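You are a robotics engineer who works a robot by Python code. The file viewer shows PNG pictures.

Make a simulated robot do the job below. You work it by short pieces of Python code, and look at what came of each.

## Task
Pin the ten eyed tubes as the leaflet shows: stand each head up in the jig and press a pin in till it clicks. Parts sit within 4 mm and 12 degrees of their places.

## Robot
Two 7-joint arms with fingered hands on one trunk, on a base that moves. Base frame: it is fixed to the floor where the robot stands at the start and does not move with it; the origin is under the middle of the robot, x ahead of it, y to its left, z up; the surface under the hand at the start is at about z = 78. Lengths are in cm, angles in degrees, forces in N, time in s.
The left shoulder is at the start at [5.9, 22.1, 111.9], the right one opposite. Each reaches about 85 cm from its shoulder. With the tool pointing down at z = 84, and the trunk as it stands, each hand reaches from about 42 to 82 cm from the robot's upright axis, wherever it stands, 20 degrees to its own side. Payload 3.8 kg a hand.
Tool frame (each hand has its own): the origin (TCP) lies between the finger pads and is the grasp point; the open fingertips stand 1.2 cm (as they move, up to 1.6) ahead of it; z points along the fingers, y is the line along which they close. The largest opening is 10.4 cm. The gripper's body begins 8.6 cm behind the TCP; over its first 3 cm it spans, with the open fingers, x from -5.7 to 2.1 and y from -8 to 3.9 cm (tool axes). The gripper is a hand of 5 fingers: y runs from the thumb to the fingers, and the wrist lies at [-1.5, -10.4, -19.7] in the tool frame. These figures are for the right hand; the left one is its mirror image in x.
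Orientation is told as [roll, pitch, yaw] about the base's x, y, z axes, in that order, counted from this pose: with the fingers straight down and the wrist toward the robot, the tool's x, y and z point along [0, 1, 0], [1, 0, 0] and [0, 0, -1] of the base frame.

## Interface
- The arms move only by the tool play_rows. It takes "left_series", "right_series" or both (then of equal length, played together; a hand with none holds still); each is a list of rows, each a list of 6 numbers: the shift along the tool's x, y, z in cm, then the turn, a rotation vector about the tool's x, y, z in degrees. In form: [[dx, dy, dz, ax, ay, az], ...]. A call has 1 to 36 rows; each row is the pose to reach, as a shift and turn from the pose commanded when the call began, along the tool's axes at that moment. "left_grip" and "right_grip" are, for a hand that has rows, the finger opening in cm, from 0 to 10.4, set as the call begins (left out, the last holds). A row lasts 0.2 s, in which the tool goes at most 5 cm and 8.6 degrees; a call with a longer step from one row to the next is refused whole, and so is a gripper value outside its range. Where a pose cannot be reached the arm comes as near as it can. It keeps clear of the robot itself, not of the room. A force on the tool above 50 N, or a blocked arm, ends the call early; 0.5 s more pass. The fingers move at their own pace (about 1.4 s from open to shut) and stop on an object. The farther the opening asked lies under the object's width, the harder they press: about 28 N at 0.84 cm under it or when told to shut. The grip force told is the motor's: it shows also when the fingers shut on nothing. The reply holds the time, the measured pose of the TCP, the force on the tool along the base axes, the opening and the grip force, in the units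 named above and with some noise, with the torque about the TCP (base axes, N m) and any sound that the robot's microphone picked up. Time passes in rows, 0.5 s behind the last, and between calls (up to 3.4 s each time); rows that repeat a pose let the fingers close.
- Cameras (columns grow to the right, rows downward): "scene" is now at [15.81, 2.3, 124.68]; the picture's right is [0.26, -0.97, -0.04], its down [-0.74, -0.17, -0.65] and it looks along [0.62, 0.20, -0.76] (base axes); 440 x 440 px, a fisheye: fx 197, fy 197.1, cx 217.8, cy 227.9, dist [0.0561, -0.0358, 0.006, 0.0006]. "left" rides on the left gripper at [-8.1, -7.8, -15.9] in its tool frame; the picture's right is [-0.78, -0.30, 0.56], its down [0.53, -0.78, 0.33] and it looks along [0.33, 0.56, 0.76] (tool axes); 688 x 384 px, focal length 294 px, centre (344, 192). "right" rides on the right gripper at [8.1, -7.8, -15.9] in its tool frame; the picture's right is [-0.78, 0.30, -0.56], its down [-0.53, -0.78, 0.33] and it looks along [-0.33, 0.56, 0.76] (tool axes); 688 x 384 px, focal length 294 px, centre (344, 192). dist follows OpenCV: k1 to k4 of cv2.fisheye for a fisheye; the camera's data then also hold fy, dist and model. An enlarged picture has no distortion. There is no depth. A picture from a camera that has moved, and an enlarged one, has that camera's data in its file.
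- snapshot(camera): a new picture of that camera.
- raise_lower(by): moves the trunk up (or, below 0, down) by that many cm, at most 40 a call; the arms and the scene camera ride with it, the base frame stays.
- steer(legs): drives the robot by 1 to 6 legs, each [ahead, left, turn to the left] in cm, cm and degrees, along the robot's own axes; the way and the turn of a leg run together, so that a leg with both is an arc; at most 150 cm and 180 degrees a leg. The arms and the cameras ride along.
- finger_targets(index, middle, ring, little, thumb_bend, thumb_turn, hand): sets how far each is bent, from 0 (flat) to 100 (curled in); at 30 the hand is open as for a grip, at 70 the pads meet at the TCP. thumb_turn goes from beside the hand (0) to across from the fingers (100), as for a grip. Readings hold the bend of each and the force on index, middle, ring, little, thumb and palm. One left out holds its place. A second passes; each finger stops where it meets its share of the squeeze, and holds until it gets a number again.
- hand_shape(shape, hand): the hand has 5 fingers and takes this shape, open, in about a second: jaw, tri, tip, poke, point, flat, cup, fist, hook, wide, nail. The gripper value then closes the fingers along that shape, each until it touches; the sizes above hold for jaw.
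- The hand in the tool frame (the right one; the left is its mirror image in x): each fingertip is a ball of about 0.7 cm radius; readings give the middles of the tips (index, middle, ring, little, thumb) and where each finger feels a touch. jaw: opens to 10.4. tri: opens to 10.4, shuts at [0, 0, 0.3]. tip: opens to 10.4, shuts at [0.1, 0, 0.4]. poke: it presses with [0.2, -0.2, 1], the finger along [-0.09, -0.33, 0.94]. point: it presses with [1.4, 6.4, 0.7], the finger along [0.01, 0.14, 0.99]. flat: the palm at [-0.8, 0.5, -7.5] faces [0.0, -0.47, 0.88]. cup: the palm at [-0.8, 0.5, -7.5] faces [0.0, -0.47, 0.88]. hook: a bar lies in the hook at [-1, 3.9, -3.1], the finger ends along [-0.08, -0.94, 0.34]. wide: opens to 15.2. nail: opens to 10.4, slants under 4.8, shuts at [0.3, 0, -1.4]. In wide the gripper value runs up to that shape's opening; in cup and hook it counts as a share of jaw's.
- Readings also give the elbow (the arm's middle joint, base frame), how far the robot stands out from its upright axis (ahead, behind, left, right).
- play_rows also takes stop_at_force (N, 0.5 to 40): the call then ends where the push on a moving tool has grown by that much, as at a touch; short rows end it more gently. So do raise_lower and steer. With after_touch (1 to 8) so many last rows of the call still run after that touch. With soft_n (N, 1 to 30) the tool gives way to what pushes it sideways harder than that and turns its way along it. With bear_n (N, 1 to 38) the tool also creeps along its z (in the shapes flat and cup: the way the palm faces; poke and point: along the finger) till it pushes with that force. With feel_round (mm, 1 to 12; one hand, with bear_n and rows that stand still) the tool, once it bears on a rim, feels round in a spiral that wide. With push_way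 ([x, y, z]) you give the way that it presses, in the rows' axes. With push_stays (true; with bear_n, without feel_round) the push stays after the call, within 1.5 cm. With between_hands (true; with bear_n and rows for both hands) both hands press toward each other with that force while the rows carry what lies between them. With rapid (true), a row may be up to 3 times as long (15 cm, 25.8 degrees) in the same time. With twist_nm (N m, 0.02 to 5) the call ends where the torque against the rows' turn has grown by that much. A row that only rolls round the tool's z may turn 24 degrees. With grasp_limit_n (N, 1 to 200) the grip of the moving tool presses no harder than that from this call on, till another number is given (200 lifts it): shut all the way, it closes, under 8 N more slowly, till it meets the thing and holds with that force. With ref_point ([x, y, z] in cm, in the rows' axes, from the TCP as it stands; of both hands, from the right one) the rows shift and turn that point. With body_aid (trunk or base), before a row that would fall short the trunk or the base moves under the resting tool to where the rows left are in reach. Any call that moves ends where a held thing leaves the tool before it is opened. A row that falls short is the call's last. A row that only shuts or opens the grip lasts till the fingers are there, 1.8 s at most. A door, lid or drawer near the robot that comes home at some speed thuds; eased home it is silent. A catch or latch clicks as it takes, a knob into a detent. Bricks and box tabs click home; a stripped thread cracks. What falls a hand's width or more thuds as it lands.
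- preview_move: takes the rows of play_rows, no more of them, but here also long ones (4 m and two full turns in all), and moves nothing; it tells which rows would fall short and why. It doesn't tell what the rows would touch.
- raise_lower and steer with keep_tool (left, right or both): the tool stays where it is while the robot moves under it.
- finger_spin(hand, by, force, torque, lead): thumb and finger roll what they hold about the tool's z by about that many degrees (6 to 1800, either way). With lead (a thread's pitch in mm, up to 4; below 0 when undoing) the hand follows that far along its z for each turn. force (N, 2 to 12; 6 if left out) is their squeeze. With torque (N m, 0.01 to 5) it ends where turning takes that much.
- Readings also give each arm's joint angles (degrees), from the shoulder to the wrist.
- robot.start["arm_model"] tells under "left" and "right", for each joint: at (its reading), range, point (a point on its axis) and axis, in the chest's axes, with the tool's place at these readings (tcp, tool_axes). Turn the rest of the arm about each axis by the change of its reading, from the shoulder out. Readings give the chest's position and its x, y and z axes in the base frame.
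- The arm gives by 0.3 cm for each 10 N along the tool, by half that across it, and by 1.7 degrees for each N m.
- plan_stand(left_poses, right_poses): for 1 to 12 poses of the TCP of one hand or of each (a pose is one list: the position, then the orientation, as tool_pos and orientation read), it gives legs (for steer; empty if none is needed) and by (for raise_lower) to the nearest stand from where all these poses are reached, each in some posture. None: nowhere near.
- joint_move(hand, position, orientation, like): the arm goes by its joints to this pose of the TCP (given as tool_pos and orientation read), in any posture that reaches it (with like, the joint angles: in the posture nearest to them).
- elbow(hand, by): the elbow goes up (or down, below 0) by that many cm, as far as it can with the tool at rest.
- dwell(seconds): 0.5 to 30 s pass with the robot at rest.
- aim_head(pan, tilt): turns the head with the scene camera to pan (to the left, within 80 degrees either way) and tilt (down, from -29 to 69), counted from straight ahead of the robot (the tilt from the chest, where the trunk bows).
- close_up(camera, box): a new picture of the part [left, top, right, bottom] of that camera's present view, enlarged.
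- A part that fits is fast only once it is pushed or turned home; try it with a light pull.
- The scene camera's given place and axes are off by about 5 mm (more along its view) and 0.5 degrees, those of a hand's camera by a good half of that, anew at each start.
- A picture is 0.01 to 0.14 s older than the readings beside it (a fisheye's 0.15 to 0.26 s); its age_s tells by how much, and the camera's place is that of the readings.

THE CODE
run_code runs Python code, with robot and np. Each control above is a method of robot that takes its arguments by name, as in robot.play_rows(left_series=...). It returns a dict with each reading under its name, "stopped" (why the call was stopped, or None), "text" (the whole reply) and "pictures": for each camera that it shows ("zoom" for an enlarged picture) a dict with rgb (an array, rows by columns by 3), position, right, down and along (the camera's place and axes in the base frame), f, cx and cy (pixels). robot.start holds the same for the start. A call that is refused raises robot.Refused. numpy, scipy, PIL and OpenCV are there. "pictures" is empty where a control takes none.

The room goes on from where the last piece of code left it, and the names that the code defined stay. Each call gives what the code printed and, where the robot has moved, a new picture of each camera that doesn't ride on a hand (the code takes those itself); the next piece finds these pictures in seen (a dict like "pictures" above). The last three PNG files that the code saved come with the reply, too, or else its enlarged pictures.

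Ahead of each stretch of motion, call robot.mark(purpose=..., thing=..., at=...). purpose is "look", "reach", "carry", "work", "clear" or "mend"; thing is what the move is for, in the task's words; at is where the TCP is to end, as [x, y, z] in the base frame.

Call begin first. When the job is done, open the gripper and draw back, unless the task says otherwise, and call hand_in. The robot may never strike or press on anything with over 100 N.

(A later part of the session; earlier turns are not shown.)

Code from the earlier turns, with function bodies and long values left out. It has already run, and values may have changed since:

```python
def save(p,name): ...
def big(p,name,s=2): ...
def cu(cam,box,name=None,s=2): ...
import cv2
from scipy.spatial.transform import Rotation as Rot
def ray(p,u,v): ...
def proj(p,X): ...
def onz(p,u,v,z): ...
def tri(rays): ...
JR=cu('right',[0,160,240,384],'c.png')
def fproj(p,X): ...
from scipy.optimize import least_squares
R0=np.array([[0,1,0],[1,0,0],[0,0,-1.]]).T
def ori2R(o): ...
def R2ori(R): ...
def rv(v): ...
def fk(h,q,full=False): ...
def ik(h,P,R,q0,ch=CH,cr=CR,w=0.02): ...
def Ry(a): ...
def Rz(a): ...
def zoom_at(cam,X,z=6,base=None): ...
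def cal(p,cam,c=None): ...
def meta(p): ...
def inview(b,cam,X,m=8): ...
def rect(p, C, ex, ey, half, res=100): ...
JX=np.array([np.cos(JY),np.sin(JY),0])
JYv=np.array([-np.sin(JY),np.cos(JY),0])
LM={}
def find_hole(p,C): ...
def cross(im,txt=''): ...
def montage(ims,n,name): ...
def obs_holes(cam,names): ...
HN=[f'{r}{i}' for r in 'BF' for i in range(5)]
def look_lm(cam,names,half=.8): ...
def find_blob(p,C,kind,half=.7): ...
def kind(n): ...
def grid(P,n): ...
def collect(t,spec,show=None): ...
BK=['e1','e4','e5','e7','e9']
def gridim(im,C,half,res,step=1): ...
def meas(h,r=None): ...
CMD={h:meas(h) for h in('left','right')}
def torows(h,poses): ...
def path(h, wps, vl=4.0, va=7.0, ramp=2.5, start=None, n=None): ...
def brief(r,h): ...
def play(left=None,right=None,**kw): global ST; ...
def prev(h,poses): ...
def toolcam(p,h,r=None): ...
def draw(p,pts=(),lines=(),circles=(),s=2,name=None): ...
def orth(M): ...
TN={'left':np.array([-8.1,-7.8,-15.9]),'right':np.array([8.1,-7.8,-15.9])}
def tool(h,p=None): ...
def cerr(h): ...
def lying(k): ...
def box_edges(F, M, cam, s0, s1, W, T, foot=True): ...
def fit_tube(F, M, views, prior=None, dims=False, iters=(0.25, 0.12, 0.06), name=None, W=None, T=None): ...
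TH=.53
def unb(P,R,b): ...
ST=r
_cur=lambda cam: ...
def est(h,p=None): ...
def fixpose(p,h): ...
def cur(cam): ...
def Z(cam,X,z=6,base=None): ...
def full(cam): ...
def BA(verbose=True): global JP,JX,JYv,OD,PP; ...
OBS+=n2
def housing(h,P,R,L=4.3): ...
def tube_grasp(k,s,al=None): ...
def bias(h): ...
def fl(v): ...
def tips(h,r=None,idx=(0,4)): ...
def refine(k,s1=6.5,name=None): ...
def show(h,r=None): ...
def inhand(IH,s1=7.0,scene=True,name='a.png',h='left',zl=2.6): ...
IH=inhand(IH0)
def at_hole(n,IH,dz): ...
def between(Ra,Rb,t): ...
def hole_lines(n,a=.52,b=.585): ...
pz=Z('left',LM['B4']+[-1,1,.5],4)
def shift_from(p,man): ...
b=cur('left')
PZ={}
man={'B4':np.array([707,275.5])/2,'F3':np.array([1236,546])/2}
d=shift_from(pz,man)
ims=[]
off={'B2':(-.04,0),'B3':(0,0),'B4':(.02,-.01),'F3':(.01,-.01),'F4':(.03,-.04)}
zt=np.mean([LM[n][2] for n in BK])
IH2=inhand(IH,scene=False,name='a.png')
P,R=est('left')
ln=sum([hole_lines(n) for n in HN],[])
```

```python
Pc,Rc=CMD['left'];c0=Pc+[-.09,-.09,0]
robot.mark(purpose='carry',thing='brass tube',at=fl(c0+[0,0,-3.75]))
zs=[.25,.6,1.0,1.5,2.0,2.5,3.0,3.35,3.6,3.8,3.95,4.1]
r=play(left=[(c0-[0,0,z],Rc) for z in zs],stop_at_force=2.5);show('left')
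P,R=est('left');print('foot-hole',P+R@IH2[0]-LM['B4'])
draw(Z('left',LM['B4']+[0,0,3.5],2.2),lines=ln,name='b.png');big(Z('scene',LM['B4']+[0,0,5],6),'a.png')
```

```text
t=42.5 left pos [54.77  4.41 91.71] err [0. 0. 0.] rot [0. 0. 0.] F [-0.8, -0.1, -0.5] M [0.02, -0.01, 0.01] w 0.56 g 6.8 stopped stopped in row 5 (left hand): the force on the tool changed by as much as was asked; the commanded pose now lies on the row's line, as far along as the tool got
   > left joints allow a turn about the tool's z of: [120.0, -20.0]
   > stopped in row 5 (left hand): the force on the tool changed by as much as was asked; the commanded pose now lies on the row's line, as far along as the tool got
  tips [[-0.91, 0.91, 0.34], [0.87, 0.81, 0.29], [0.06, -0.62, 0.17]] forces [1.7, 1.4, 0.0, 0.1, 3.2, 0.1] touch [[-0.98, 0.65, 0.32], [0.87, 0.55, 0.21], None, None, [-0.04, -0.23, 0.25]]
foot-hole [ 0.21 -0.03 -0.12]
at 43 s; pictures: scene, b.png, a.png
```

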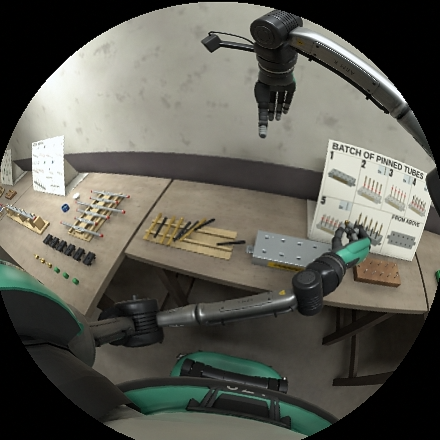

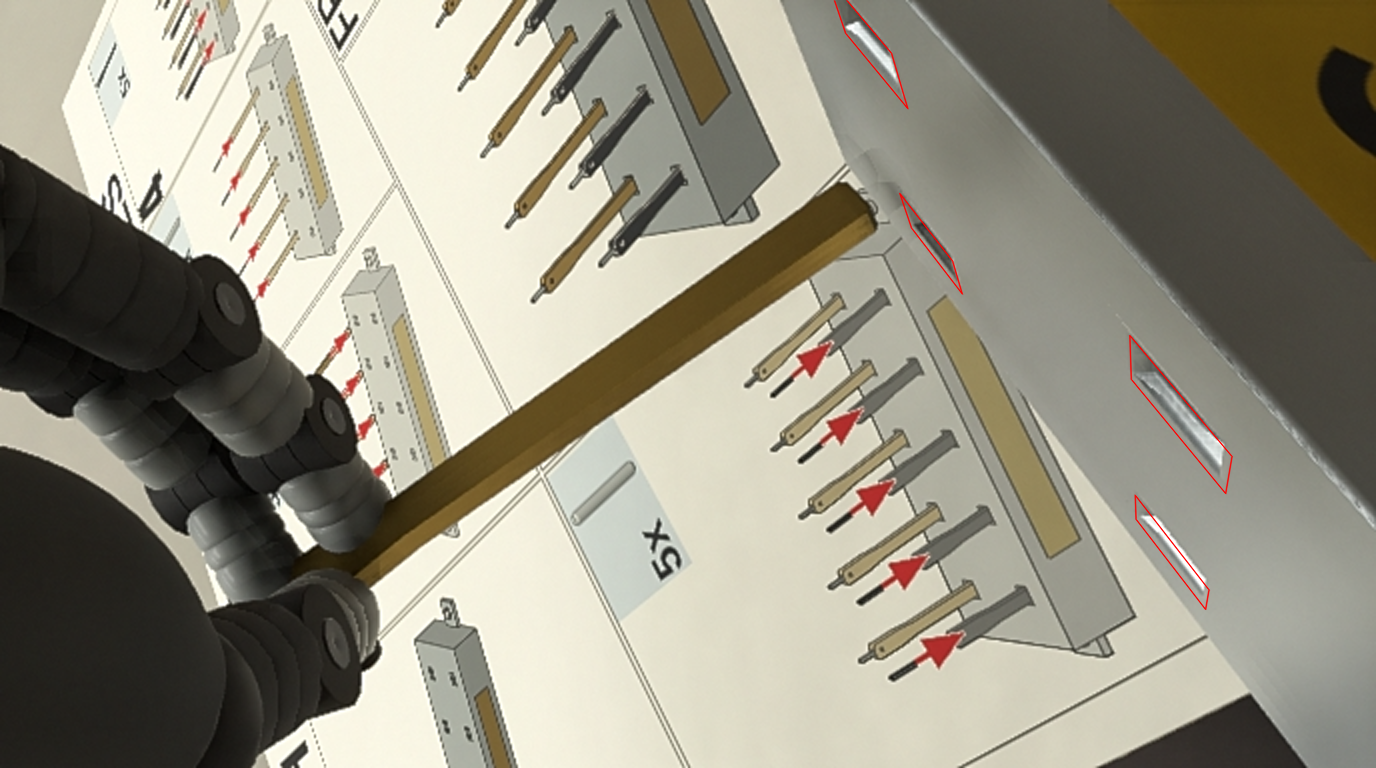

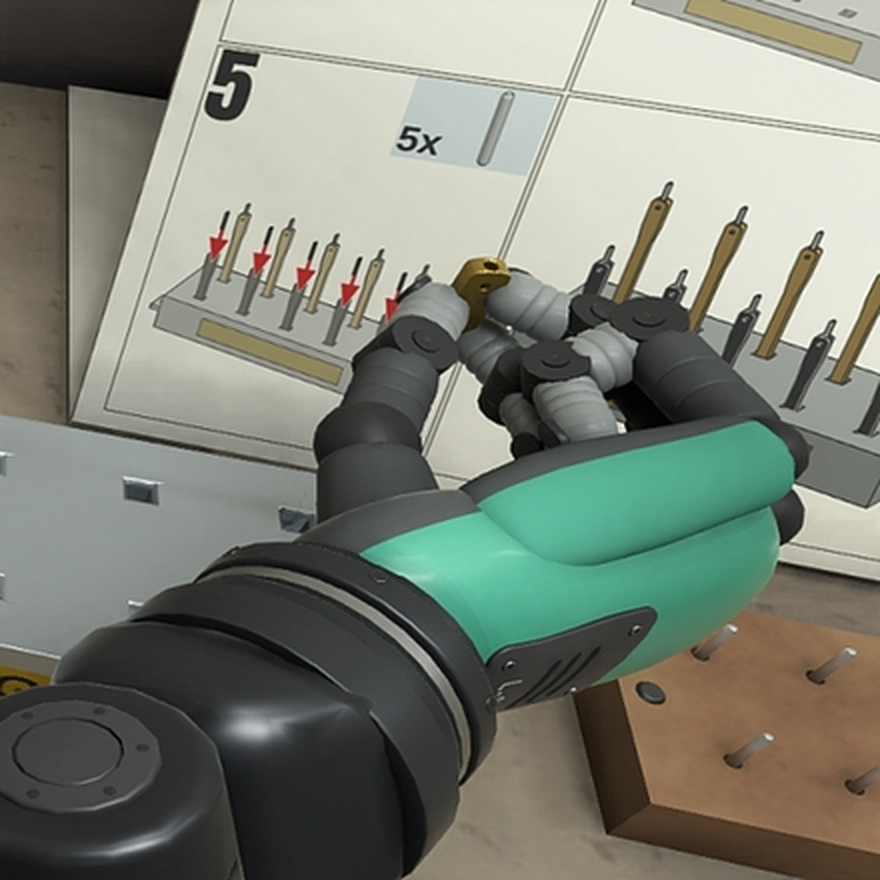

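```python
s0=cal(robot.start['pictures']['scene'],'scene') if 'scene' in robot.start['pictures'] else None
def fray(p,u,v):
    x=(u-p['cx'])/p['f'];y=(v-p['cy'])/p['fy'];td=np.hypot(x,y);k=p['dist'];th=td
    for _ in range(20): th=td/(1+k[0]*th**2+k[1]*th**4+k[2]*th**6+k[3]*th**8)
    d=np.array(p['along'])*np.cos(th)+np.sin(th)*(x*np.array(p['right'])+y*np.array(p['down']))/td
    return np.array(p['position']),d
pr=dict(meta(JR),f=294.4,cx=344,cy=192)
print('leaflet top left',tri([fray(s0,750/3,363/3),ray(pr,637/2,180/2)]),'bottom left',tri([fray(s0,712/3,640/3),ray(pr,381/2,517/2)]))
def lookpose(h,C,X,yaw,dt=(.106,.327,.94)):
    dt=np.array(dt)*([-1,1,1] if h=='left' else [1,1,1]);Rr=Rz(yaw)@R0
    d=np.array(X)-C;d/=np.linalg.norm(d)
    Q=Rot.align_vectors([d],[Rr@dt])[0].as_matrix();R=Q@Rr
    return np.array(C)-R@TN[h],R
ch=np.array(ST['chest position']);cr=np.array(ST['chest axes']).T
for C in ([47,-22,109],[47,-18,109]):
  for yaw in(-30,-15,0,15):
    P,R=lookpose('right',np.array(C,float),[55.2,12,83],yaw)
    q,e_,mar,el=ik('right',P,R,np.array(ST['right_joint angles']),ch,cr)
    print(C,yaw,P,R2ori(R),q.round(0),round(e_,2),round(mar),el.round(0))
```

```text
leaflet top left (array([ 75.65,   9.37, 104.45]), [0.08, 0.08]) bottom left (array([60.3 ,  9.89, 79.31]), [0.072, 0.072])
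[47, -22, 109] -30 [ 49.91 -15.16  91.  ] [49.9  16.99 -2.11] [ 107.   97. -108.   97.  -46.   56. -172.] 0.01 0 [ 10. -28. 111.]
[47, -22, 109] -15 [ 52.39 -15.38  91.5 ] [46.77  5.89  5.87] [  17.   47.   24.   92.  -90.   90. -172.] 0.34 0 [ 16. -21.  93.]
[47, -22, 109] 0 [ 54.63 -15.21  92.42] [42.37 -4.25 14.05] [  19.   48.   20.   96.  -90.   86. -172.] 5.19 0 [ 17. -21.  94.]
[47, -22, 109] 15 [ 56.56 -14.72  93.67] [ 36.66 -13.29  22.88] [  21.   52.   16.  101.  -90.   81. -172.] 9.6 0 [ 17. -22.  95.]
[47, -18, 109] -30 [ 50.01 -12.28  90.63] [46.39 16.87 -4.25] [  84.   97.  -86.  104.  -51.   49. -165.] 0.0 7 [ 10. -28. 112.]
[47, -18, 109] -15 [ 52.48 -12.52  91.14] [43.42  6.26  4.39] [ 154.  100. -147.  102.  -61.   54. -172.] 1.32 0 [ 11. -28. 108.]
[47, -18, 109] 0 [ 54.74 -12.35  92.05] [39.1  -3.41 13.17] [  17.   51.   17.  100.  -90.   80. -172.] 3.42 0 [ 16. -22.  95.]
[47, -18, 109] 15 [ 56.68 -11.81  93.28] [ 33.46 -12.    22.52] [  20.   56.   11.  105.  -90.   74. -172.] 7.77 0 [ 17. -23.  97.]
at 43 s; pictures: none, as the robot has not moved
```

```python
for C in ([48,-18,108],[50,-16,108],[50,-20,107]):
  for yaw in(-45,-60,-75,-90):
    P,R=lookpose('right',np.array(C,float),[55.2,12,83],yaw)
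    q=np.array(ST['right_joint angles'])
    for t in(.33,.66,1): q,e_,mar,el=ik('right',CMD['right'][0]*(1-t)+P*t,between(CMD['right'][1],R,t),q,ch,cr)
    print(C,yaw,P,R2ori(R),q.round(0),round(e_,2),round(mar),el.round(0),'tips',(P+np.array([[0,6,1],[0,-6,1],[-5.8,6,-2],[-5.8,0,-10]])@R.T).round(0).tolist())
```

```text
[48, -18, 108] -45 [ 48.05 -11.22  89.74] [ 48.83  29.52 -12.1 ] [  76.   99.  -80.  108.  -54.   51. -148.] 0.0 24 [ 10. -28. 113.] tips [[53.0, -12.0, 86.0], [43.0, -9.0, 92.0], [51.0, -17.0, 84.0], [47.0, -23.0, 92.0]]
[48, -18, 108] -60 [ 45.58 -10.12  90.36] [ 47.82  41.7  -22.63] [  70.  103.  -74.  113.  -56.   54. -130.] 0.0 31 [  8. -28. 115.] tips [[50.0, -11.0, 86.0], [41.0, -8.0, 94.0], [46.0, -16.0, 84.0], [43.0, -21.0, 92.0]]
[48, -18, 108] -75 [43.43 -8.59 91.57] [ 42.51  53.93 -36.96] [  64.  107.  -67.  118.  -56.   57. -111.] 0.0 26 [  7. -28. 116.] tips [[46.0, -10.0, 86.0], [41.0, -6.0, 96.0], [41.0, -14.0, 85.0], [39.0, -19.0, 94.0]]
[48, -18, 108] -90 [41.87 -6.74 93.34] [ 27.54  64.78 -60.66] [ 59. 109. -60. 122. -53.  62. -93.] 0.0 22 [  7. -27. 118.] tips [[43.0, -8.0, 88.0], [41.0, -4.0, 98.0], [37.0, -11.0, 88.0], [36.0, -16.0, 96.0]]
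[50, -16, 108] -45 [48.97 -9.75 89.58] [ 46.18  32.22 -12.78] [  65.   95.  -67.  107.  -58.   53. -142.] 0.0 30 [ 12. -28. 113.] tips [[54.0, -10.0, 86.0], [44.0, -8.0, 92.0], [51.0, -16.0, 84.0], [48.0, -21.0, 92.0]]
[50, -16, 108] -60 [46.51 -8.65 90.31] [ 44.04  43.98 -24.59] [  61.   99.  -63.  113.  -60.   56. -123.] 0.0 31 [ 10. -28. 114.] tips [[50.0, -10.0, 86.0], [42.0, -6.0, 94.0], [46.0, -15.0, 84.0], [44.0, -20.0, 93.0]]
[50, -16, 108] -75 [44.41 -7.11 91.6 ] [ 36.8   55.43 -41.03] [  54.  103.  -56.  118.  -58.   60. -105.] 0.0 26 [  9. -28. 116.] tips [[47.0, -8.0, 86.0], [42.0, -4.0, 96.0], [42.0, -13.0, 86.0], [40.0, -18.0, 94.0]]
[50, -16, 108] -90 [42.93 -5.22 93.4 ] [ 19.05  64.72 -67.76] [ 47. 106. -46. 121. -54.  64. -87.] 0.0 23 [  9. -27. 118.] tips [[44.0, -7.0, 88.0], [42.0, -2.0, 98.0], [38.0, -10.0, 88.0], [37.0, -15.0, 97.0]]
[50, -20, 107] -45 [ 49.02 -12.27  89.15] [51.82 32.53 -8.66] [  68.   95.  -73.  100.  -48.   56. -153.] 0.0 19 [ 12. -28. 113.] tips [[54.0, -12.0, 85.0], [44.0, -11.0, 92.0], [51.0, -18.0, 83.0], [48.0, -24.0, 91.0]]
[50, -20, 107] -60 [ 46.51 -11.27  89.95] [ 50.49  45.31 -19.03] [  66.   99.  -71.  106.  -51.   58. -134.] 0.0 38 [ 10. -28. 114.] tips [[50.0, -12.0, 85.0], [42.0, -9.0, 94.0], [47.0, -17.0, 83.0], [44.0, -22.0, 91.0]]
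[50, -20, 107] -75 [44.35 -9.86 91.36] [ 44.08  58.1  -34.07] [  60.  103.  -63.  111.  -51.   62. -116.] 0.0 33 [  9. -28. 116.] tips [[47.0, -11.0, 86.0], [42.0, -7.0, 96.0], [42.0, -15.0, 85.0], [40.0, -21.0, 93.0]]
[50, -20, 107] -90 [42.82 -8.12 93.34] [ 24.5   69.05 -62.04] [ 51. 106. -54. 115. -48.  66. -97.] 0.0 29 [  9. -27. 118.] tips [[44.0, -9.0, 87.0], [42.0, -5.0, 99.0], [38.0, -12.0, 88.0], [37.0, -18.0, 96.0]]
at 43 s; pictures: none, as the robot has not moved
```

```python
P,R=lookpose('right',np.array([49,-17,110.5]),[55.2,11,83],-52)
pa=path('right',[(np.array([55,2,108.5]),between(CMD['right'][1],R,.6)),(P,R)],vl=4.6,va=8);prev('right',pa);print(P)
robot.mark(purpose='look',thing='brass tube and jig hole',at=fl(P))
r=play(right=pa);cerr('right')
draw(full('right'),lines=ln,name='a.png')
draw(Z('right',LM['B4']+[0,0,4],3),lines=ln,name='b.png');
```

```text
14 every row is in reach
right fingertips at the last pose, as now bent (base frame): [[51.7, -12.2, 88.8], [50.7, -13.1, 87.8], [49.7, -14.3, 87.1], [48.9, -16.6, 87.5], [42.5, -9.3, 95.5]]
[ 47.09 -11.13  92.03]
t=45.7 right pos [ 47.12 -11.24  92.04] err [ 0.03 -0.11  0.01] rot [ 0.08  0.16 -0.3 ] F [-0.9, 0.1, -0.7] M [0.03, -0.01, 0.02] w 10.38 g 0.0 stopped None
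   > right joints allow a turn about the tool's z of: [120.0, -20.0]
right rest [ 47.11 -11.24  92.02] err [ 0.02 -0.12 -0.01] rot [ 0.13  0.17 -0.26]
at 46 s; pictures: scene, a.png, b.png
```

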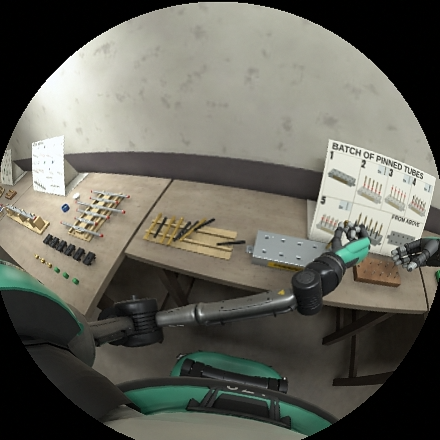

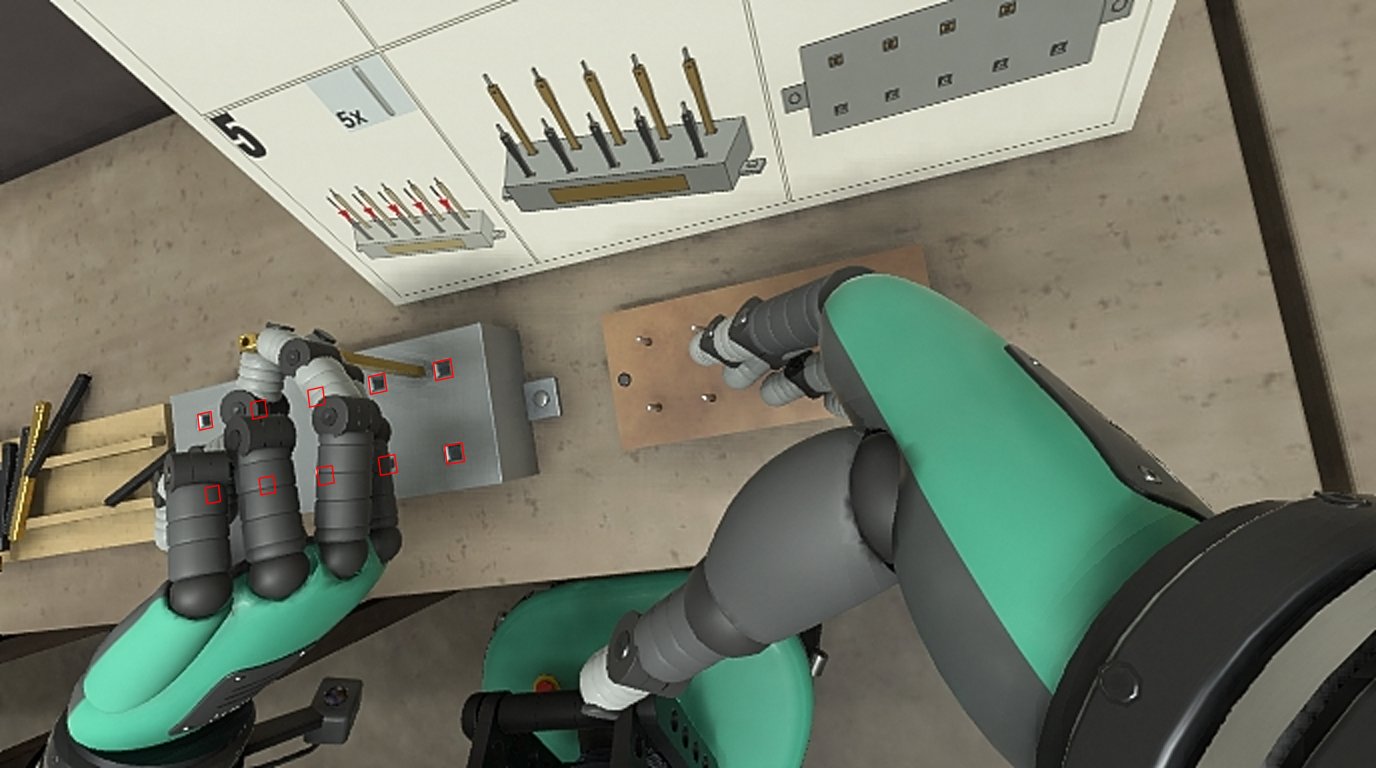

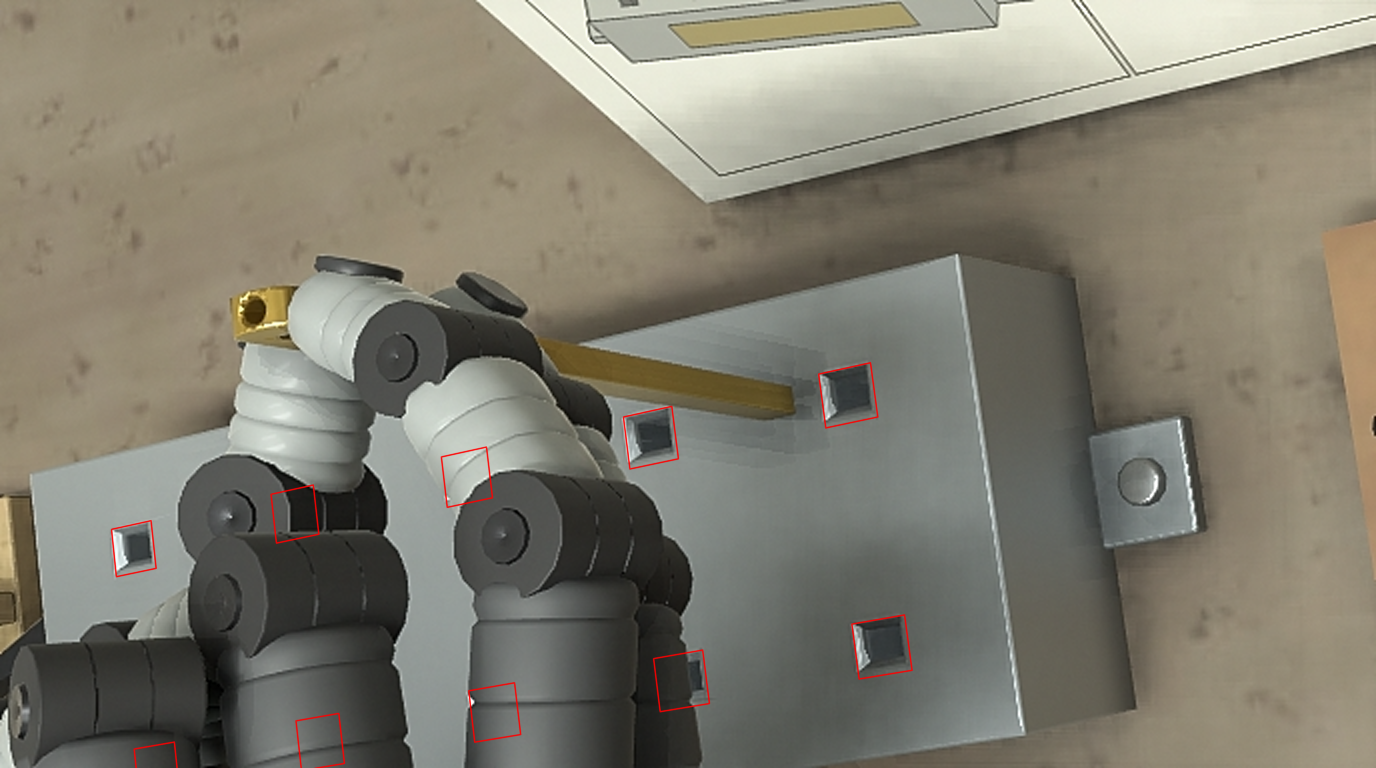

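```python
pr_=Z('right',LM['B4']+[0,0,4],3);pl_=Z('left',LM['B4']+[0,0,3.5],2.2)
rawr,rawl=pr_['raw'],pl_['raw']
new=collect(6,{'right':['B0','B3','B4','F4','s2','pb0','pf0','pf1']},'c.png');OBS+=new
e=BA();zt=np.mean([LM[n][2] for n in BK]);print('zt',zt)
Ff,e_=tri([ray(cal(rawl,'left'),862/2,204/2),ray(cal(rawr,'right'),790/2,401/2)]);print('foot',Ff-LM['B4'],e_)
P,R=est('left');G=P+R@np.array([0,.1,.28]);u=(G-Ff)/np.linalg.norm(G-Ff);w=JYv-u*(JYv@u);w/=np.linalg.norm(w);M=np.stack([u,w,np.cross(u,w)],1)
def two_view(F,M,s1=6.5,sr=3.5,name='a.png',it=(.2,.1,.05)):
    views=[(Z('left',F+(s1/2)*M[:,0],2.8),.25,s1,True),(Z('right',F+1.5*M[:,0],6),.25,sr,True)]
    P,R=est('left');sg=-(M.T@(F-P))[0];G=F+sg*M[:,0]
    pr=lambda F_,M_: np.r_[M.T@(F_+sg*M_[:,0]-G)/[.3,.08,.12],np.degrees(Rot.from_matrix(M.T@M_).as_rotvec())/[1.5,3,3]]
    F2,M2,w,t,info=fit_tube(F,M,views,iters=it,name=name,prior=pr);print(info)
    return F2,M2,(R.T@(F2-P),R.T@M2)
F2,M2,IH=two_view(Ff,M);print('foot-hole',F2-LM['B4'],'axis',M2[:,0].round(3).tolist(),'w',M2[:,1].round(3).tolist(),'in tool',IH[0])
```

```text
r B0 [0.04 0.06]; r B4 [0.04 0.13]; r s2 [0.1  0.04]; r pb0 [0.11 0.07]; r pf0 [0.12 0.06]; r pf1 [0.12 0.06]; 
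scene [ 0.11  0.23 -0.21 -0.08 -0.29 -0.32] +- [0.1  0.17 0.09 0.17 0.09 0.09]
left [-0.07  0.23 -0.28 -0.04  0.14  0.14] +- [0.04 0.05 0.06 0.09 0.09 0.09]
right [ 0.12  0.02  0.04  0.01 -0.06  0.16] +- [0.1  0.11 0.11 0.13 0.13 0.11]
jig [52.77 13.74 82.06 -1.26  4.6   4.79] +- [0.06 0.05 0.06 0.09 0.01 0.01]
pins [ 52.15 -13.29  81.78  -1.32   3.     3.6 ] +- [0.09 0.07 0.07 0.13 0.01 0.01]
odo [-0.01 -0.02  0.03]
('left', 0) rms 0.010 14 [-0.04 -0.04  0.02  0.04 -0.02  0.02]
('left', 1) rms 0.007 5 [ 0.05 -0.03 -0.04  0.02  0.05 -0.01]
('left', 2) rms 0.015 14 [ 0.03  0.03 -0.07 -0.05  0.01 -0.  ]
('left', 3) rms 0.006 2 [-0.04 -0.01  0.03  0.01 -0.01  0.  ]
('left', 5) rms 0.007 5 [ 0.02  0.06  0.05  0.   -0.01  0.01]
('right', 0) rms 0.011 13 [-0.01  0.01  0.09  0.03  0.04 -0.06]
('right', 1) rms 0.038 6 [ 0.02 -0.02 -0.02  0.    0.    0.  ]
('right', 4) rms 0.005 1 [-0.05 -0.   -0.02 -0.   -0.03  0.02]
('right', 6) rms 0.020 6 [ 0.04  0.02  0.   -0.01  0.    0.02]
('scene', 0) rms 0.017 28 [-0.01  0.   -0.02 -0.01  0.01 -0.01]
('scene', 1) rms 0.036 30 [ 0.   -0.    0.01  0.   -0.01  0.  ]
fixed [[ 0.    0.   -0.  ]
 [ 0.02 -0.01  0.01]
 [ 0.05  0.13  0.07]
 [ 0.05  0.06  0.06]]
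zt 80.19890281674984
foot [-0.43 -0.2   0.85] [0.656, 0.656]
dx [ 0.06  0.16 -0.15  0.18 -1.04 -3.07  0.    0.  ] sd [0.01 0.01 0.01 0.8  0.2  0.18] inl 0.68 n 72
foot-hole [-0.28 -0.05  0.9 ] axis [0.037, -0.041, 0.998] w [0.021, 0.999, 0.04] in tool [-8.8   0.01  0.31]
at 46 s; pictures: c.png, a.png
```

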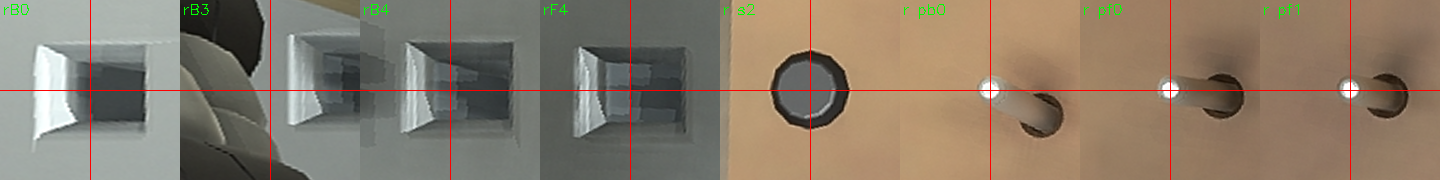

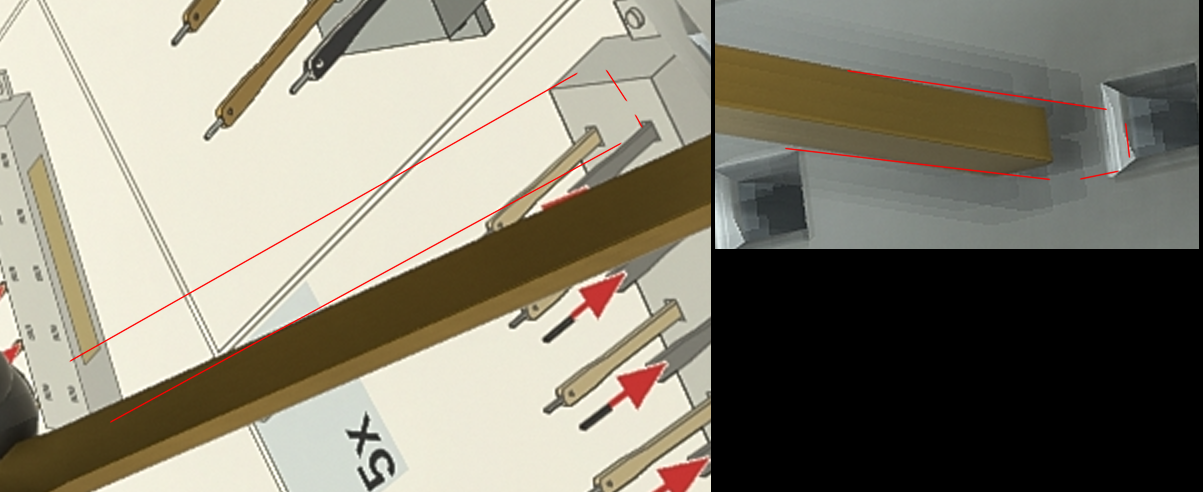

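```python
show('left');print(ST['left_gripper_width'],ST['left_grip_force'],ST['left_ft_force'],ST['left_tool_pos'])
T=tips('left',idx=(0,1,4))
pl_=Z('left',LM['B4']+[0,0,4.2],1.9);draw(pl_,lines=ln,circles=[(t,.7) for t in T],name='a.png')
pr_=Z('right',LM['B4']+[0,0,5],4);draw(pr_,lines=ln,name='b.png')
ps_=Z('scene',T.mean(0),14);draw(ps_,circles=[(t,.7) for t in T],name='c.png');
```

```text
tips [[-0.93, 0.8, 0.41], [0.9, 0.96, 0.4], [0.01, -0.91, 0.32]] forces [0.4, 0.1, 0.1, 0.1, 0.5, 0.0] touch [[-0.8, 0.33, 0.46], None, None, None, [-0.05, -0.53, 0.29]]
0.21 0.3 [0.4, 0.1, -0.1] [54.84, 4.53, 91.74]
at 46 s; pictures: a.png, b.png, c.png
```

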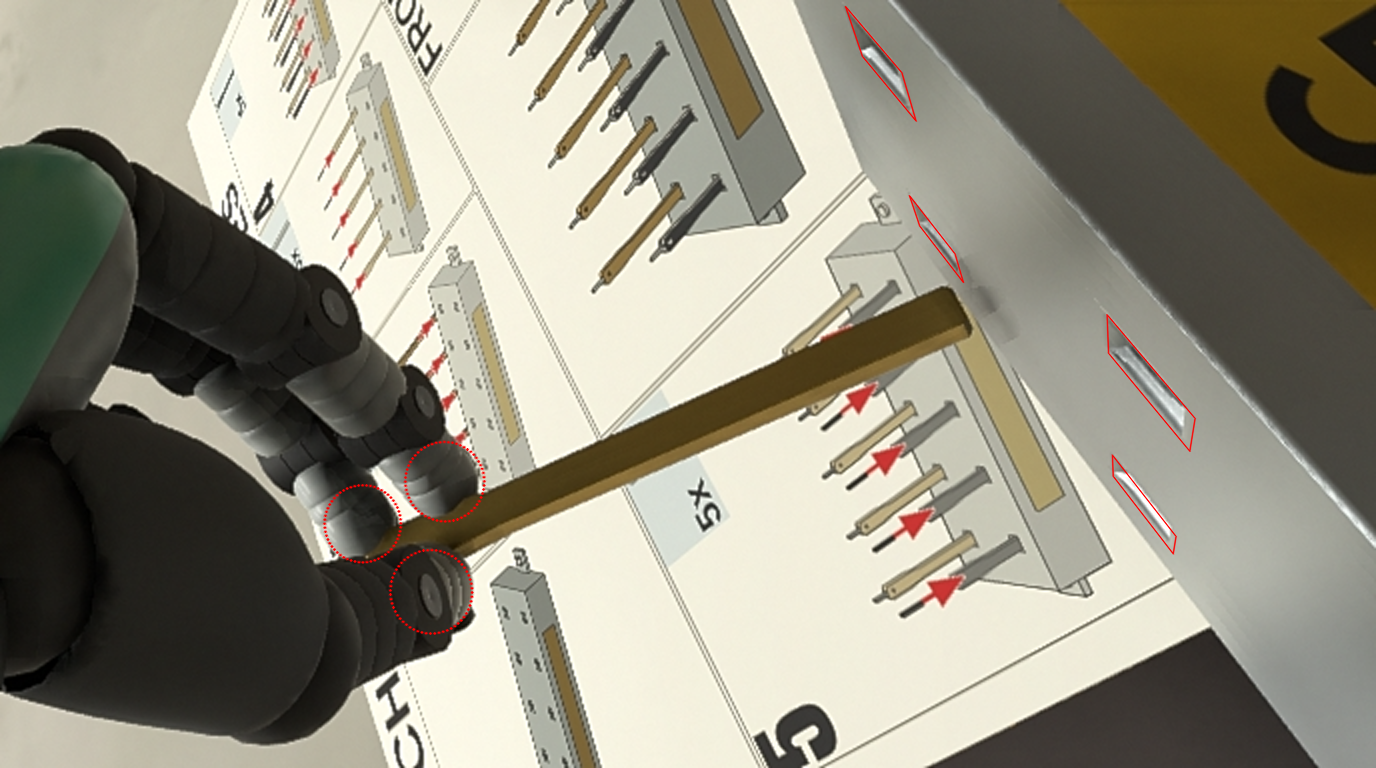

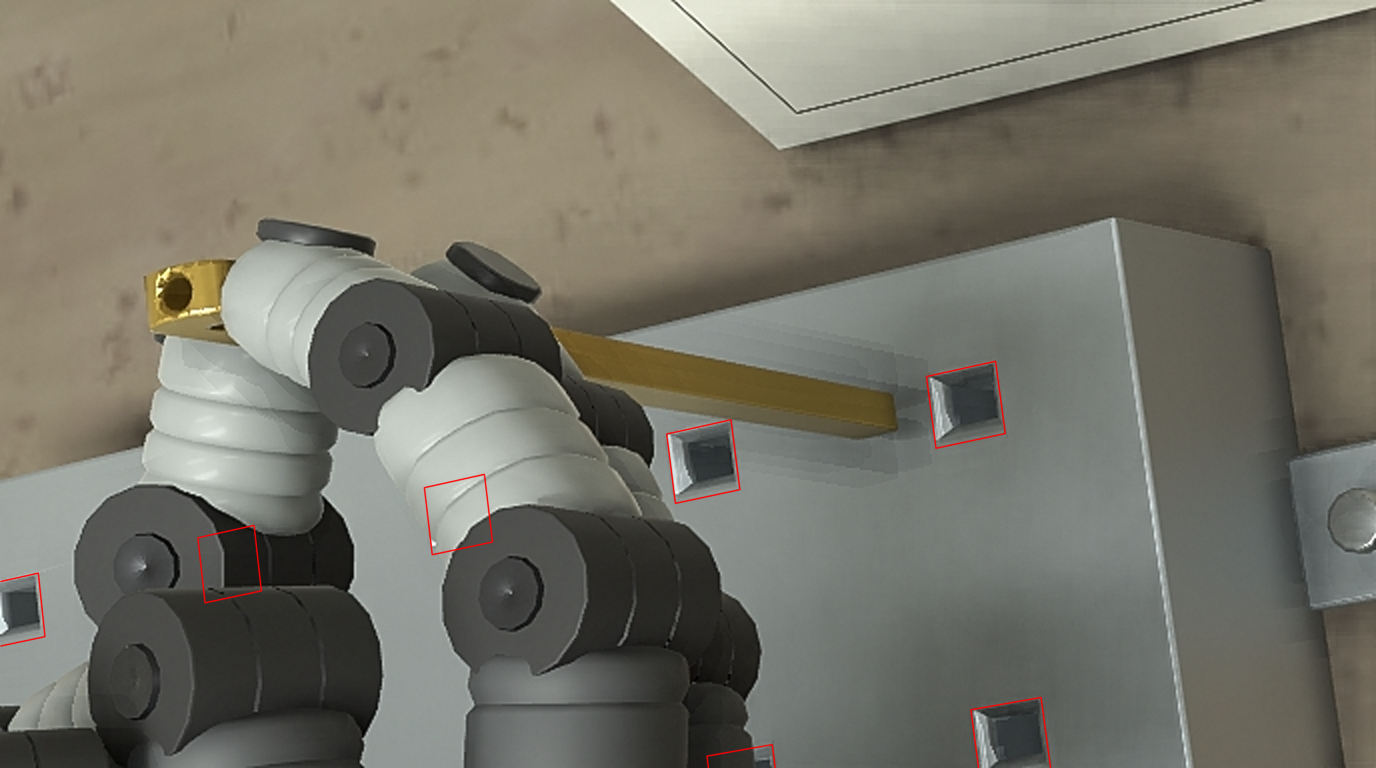

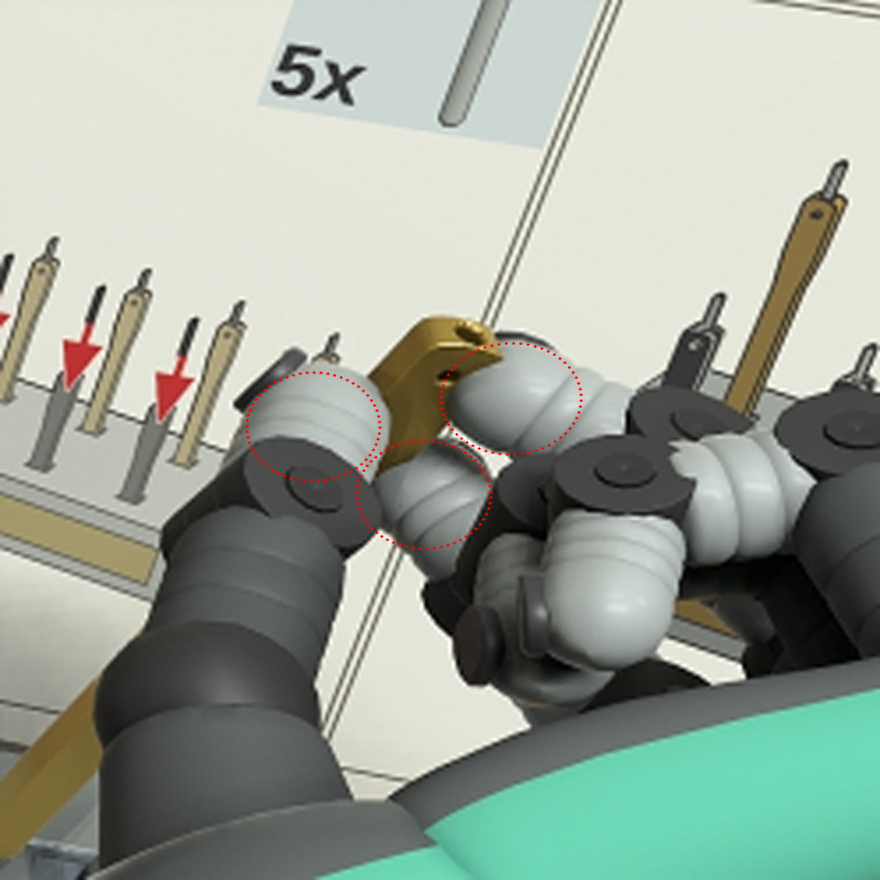

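```python
Hh,e_=tri([ray(ps_,471/2,331/2),ray(pr_,176/2,293/2)]);print('top',Hh,e_)
Ff,e_=tri([ray(pl_,957/2,311/2),ray(pr_,875/2,416/2)]);print('foot',Ff,Ff-LM['B4'],e_,np.linalg.norm(Hh-Ff))
P,R=est('left');print('tool',R.T@(Hh-P),R.T@(Ff-P))
u=(Hh-Ff)/np.linalg.norm(Hh-Ff);print(u)
w=JYv-u*(JYv@u);w/=np.linalg.norm(w);M=np.stack([u,w,np.cross(u,w)],1)
def full_model(F,M,L):
    pr=[(0,.335),(L-3.7,.335),(L-2.0,.45),(L-.15,.45)];ln=[]
    for sw in(-1,1):
        for sn in(-1,1):
            V=[F+M@[s,sw*w,sn*TH/2] for s,w in pr];ln+=list(zip(V[:-1],V[1:]))
    return ln
draw(ps_,lines=full_model(Ff,M,11.05),circles=[(t,.7) for t in T],name='a.png')
draw(Z('left',T.mean(0),6),lines=full_model(Ff,M,11.05),circles=[(t,.7) for t in T],name='b.png')
draw(Z('right',T.mean(0),6),lines=full_model(Ff,M,11.05),circles=[(t,.7) for t in T],name='c.png');
```

```text
top [55.44  4.28 93.42] [0.02, 0.02]
foot [55.    5.64 82.45] [0.04 1.15 0.39] [0.039, 0.039] 11.059201573125925
tool [1.68 0.21 0.62] [-9.29 -1.19  0.64]
[ 0.04 -0.12  0.99]
at 46 s; pictures: a.png, b.png, c.png
```

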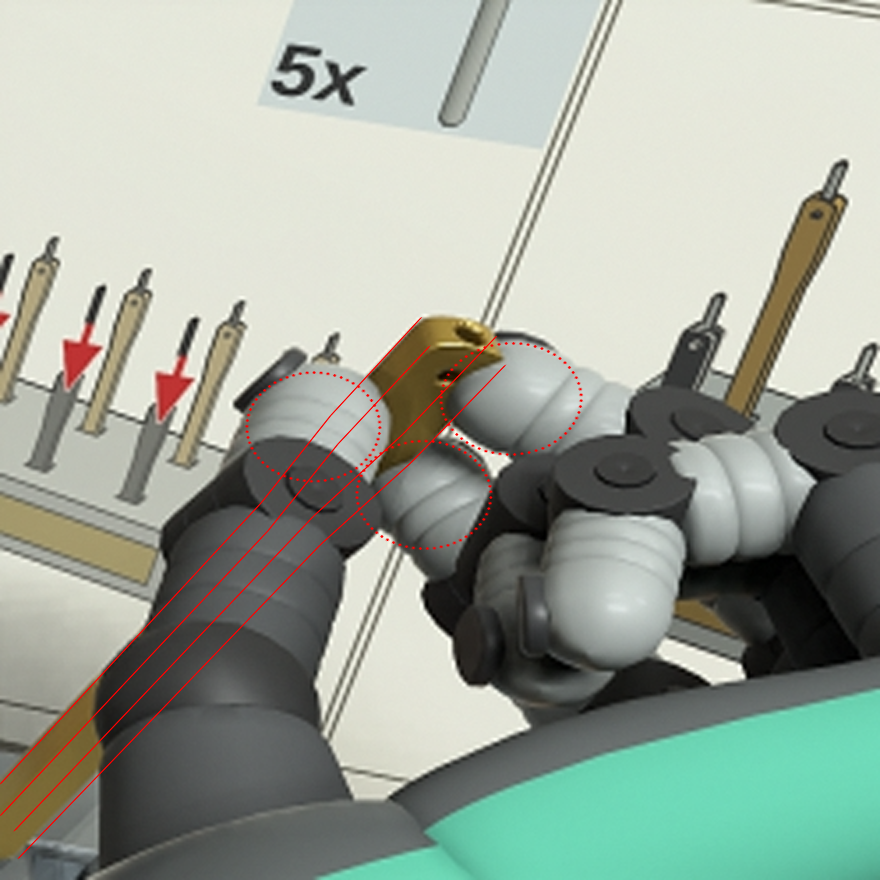

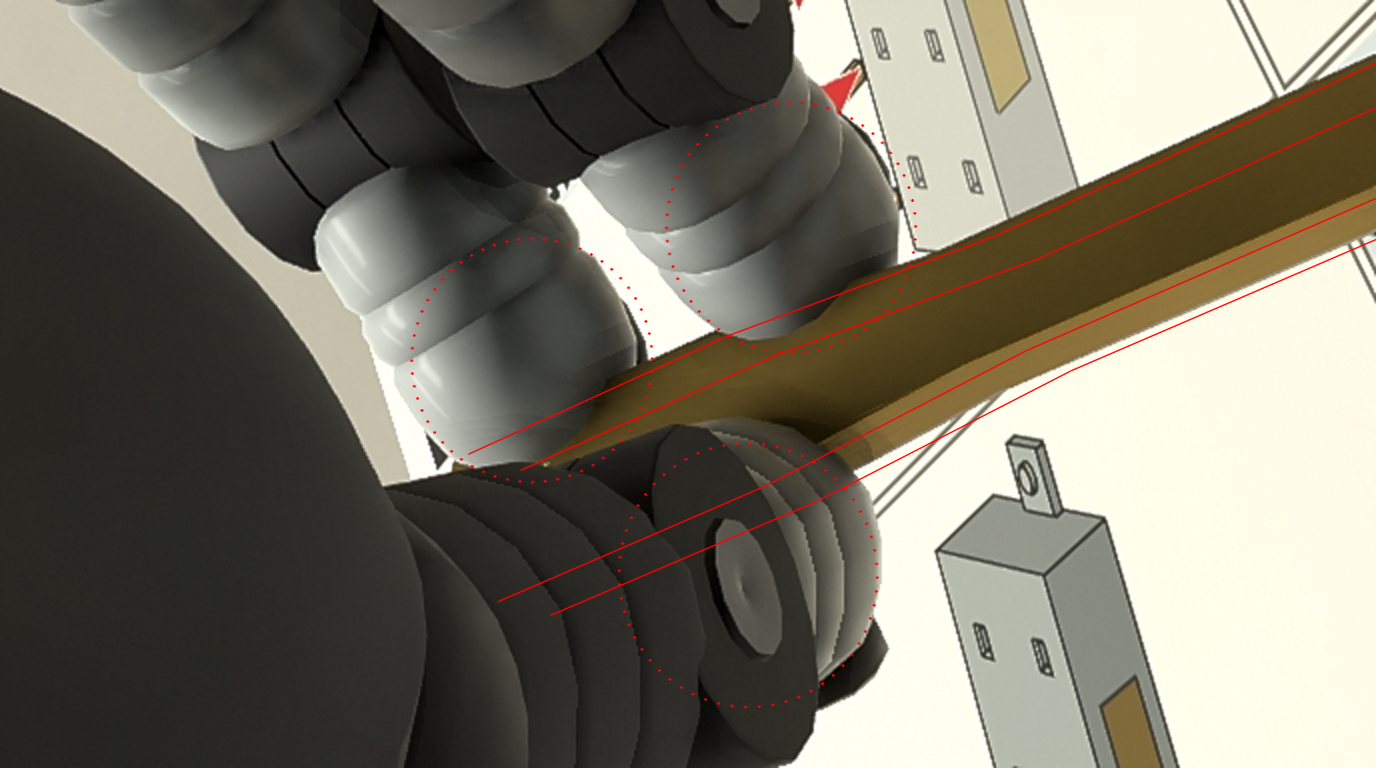

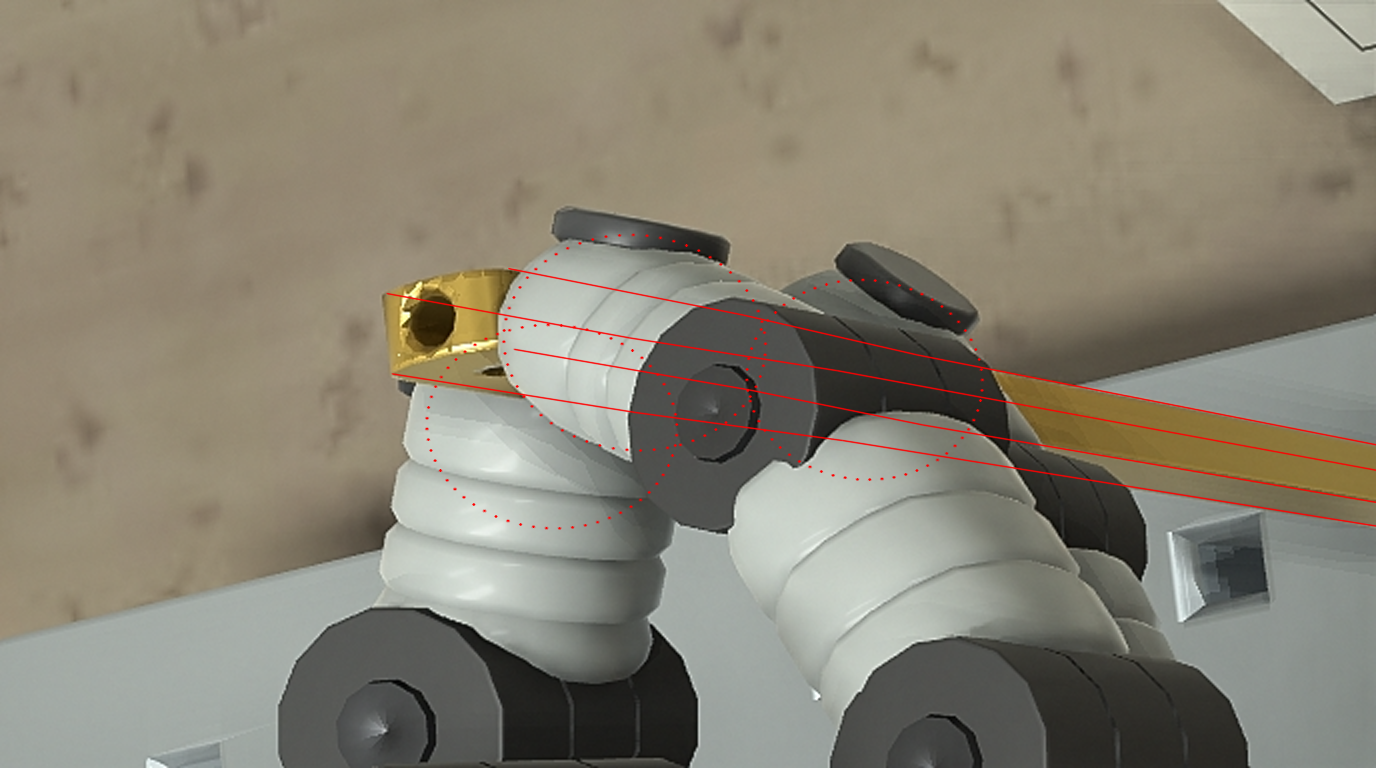

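```python
F2,M2,IH=two_view(Ff,M,it=(.15,.08,.05));print('foot-hole',F2-LM['B4'],'axis',M2[:,0].round(3).tolist(),'w',M2[:,1].round(3).tolist(),'in tool',IH[0])
P,R=at_hole('B4',IH,.45);b=bias('left');Pc,Rc=unb(P,R,b);print(Pc,R2ori(Rc),CMD['left'][0])
robot.mark(purpose='mend',thing='brass tube',at=fl(P))
r=play(left=path('left',[(Pc,Rc)],vl=.6,va=3));show('left')
P,R=est('left')
F2,M2,IH=two_view(P+R@IH[0],R@IH[1],it=(.4,.2,.1,.05),name='b.png');print('foot-hole',F2-LM['B4'],'axis',M2[:,0].round(3).tolist(),'w',M2[:,1].round(3).tolist(),'in tool',IH[0])
ln=sum([hole_lines(n) for n in HN],[])
montage([draw(Z('left',LM['B4'],6),lines=ln,s=1),draw(Z('right',LM['B4'],6),lines=ln,s=1)],2,'c.png')
```

```text
dx [-0.1  -0.03  0.01  1.03 -0.14 -0.05  0.    0.  ] sd [0.01 0.01 0.01 0.61 0.15 0.09] inl 0.93 n 122
foot-hole [0.02 1.14 0.29] axis [0.038, -0.123, 0.992] w [0.009, 0.992, 0.123] in tool [-9.39 -1.18  0.62]
[54.39  4.45 91.92] [ 89.76  -7.36 -91.41] [54.77  4.41 91.71]
t=47.0 left pos [54.38  4.48 91.78] err [-0.01  0.03 -0.14] rot [-0.13  0.06  0.11] F [0.1, 0.8, 0.7] M [-0.04, 0.01, 0.02] w 0.21 g 0.7 stopped None
   > left joints allow a turn about the tool's z of: [130.0, -10.0]
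  tips [[-0.93, 0.8, 0.41], [0.9, 0.96, 0.4], [0.01, -0.91, 0.32]] forces [0.4, 0.1, 0.1, 0.0, 0.5, 0.1] touch [[-0.85, 0.25, 0.37], None, None, None, [-0.12, -0.47, 0.26]]
dx [-0.1   0.07  0.09  1.12  0.19 -0.29 -0.    0.  ] sd [0.01 0.01 0.01 0.64 0.18 0.11] inl 0.92 n 119
foot-hole [-0.15 -0.03  0.21] axis [0.005, -0.002, 1.0] w [-0.001, 1.0, 0.002] in tool [-9.48 -1.26  0.54]
at 47 s; pictures: scene, a.png, b.png, c.png
```

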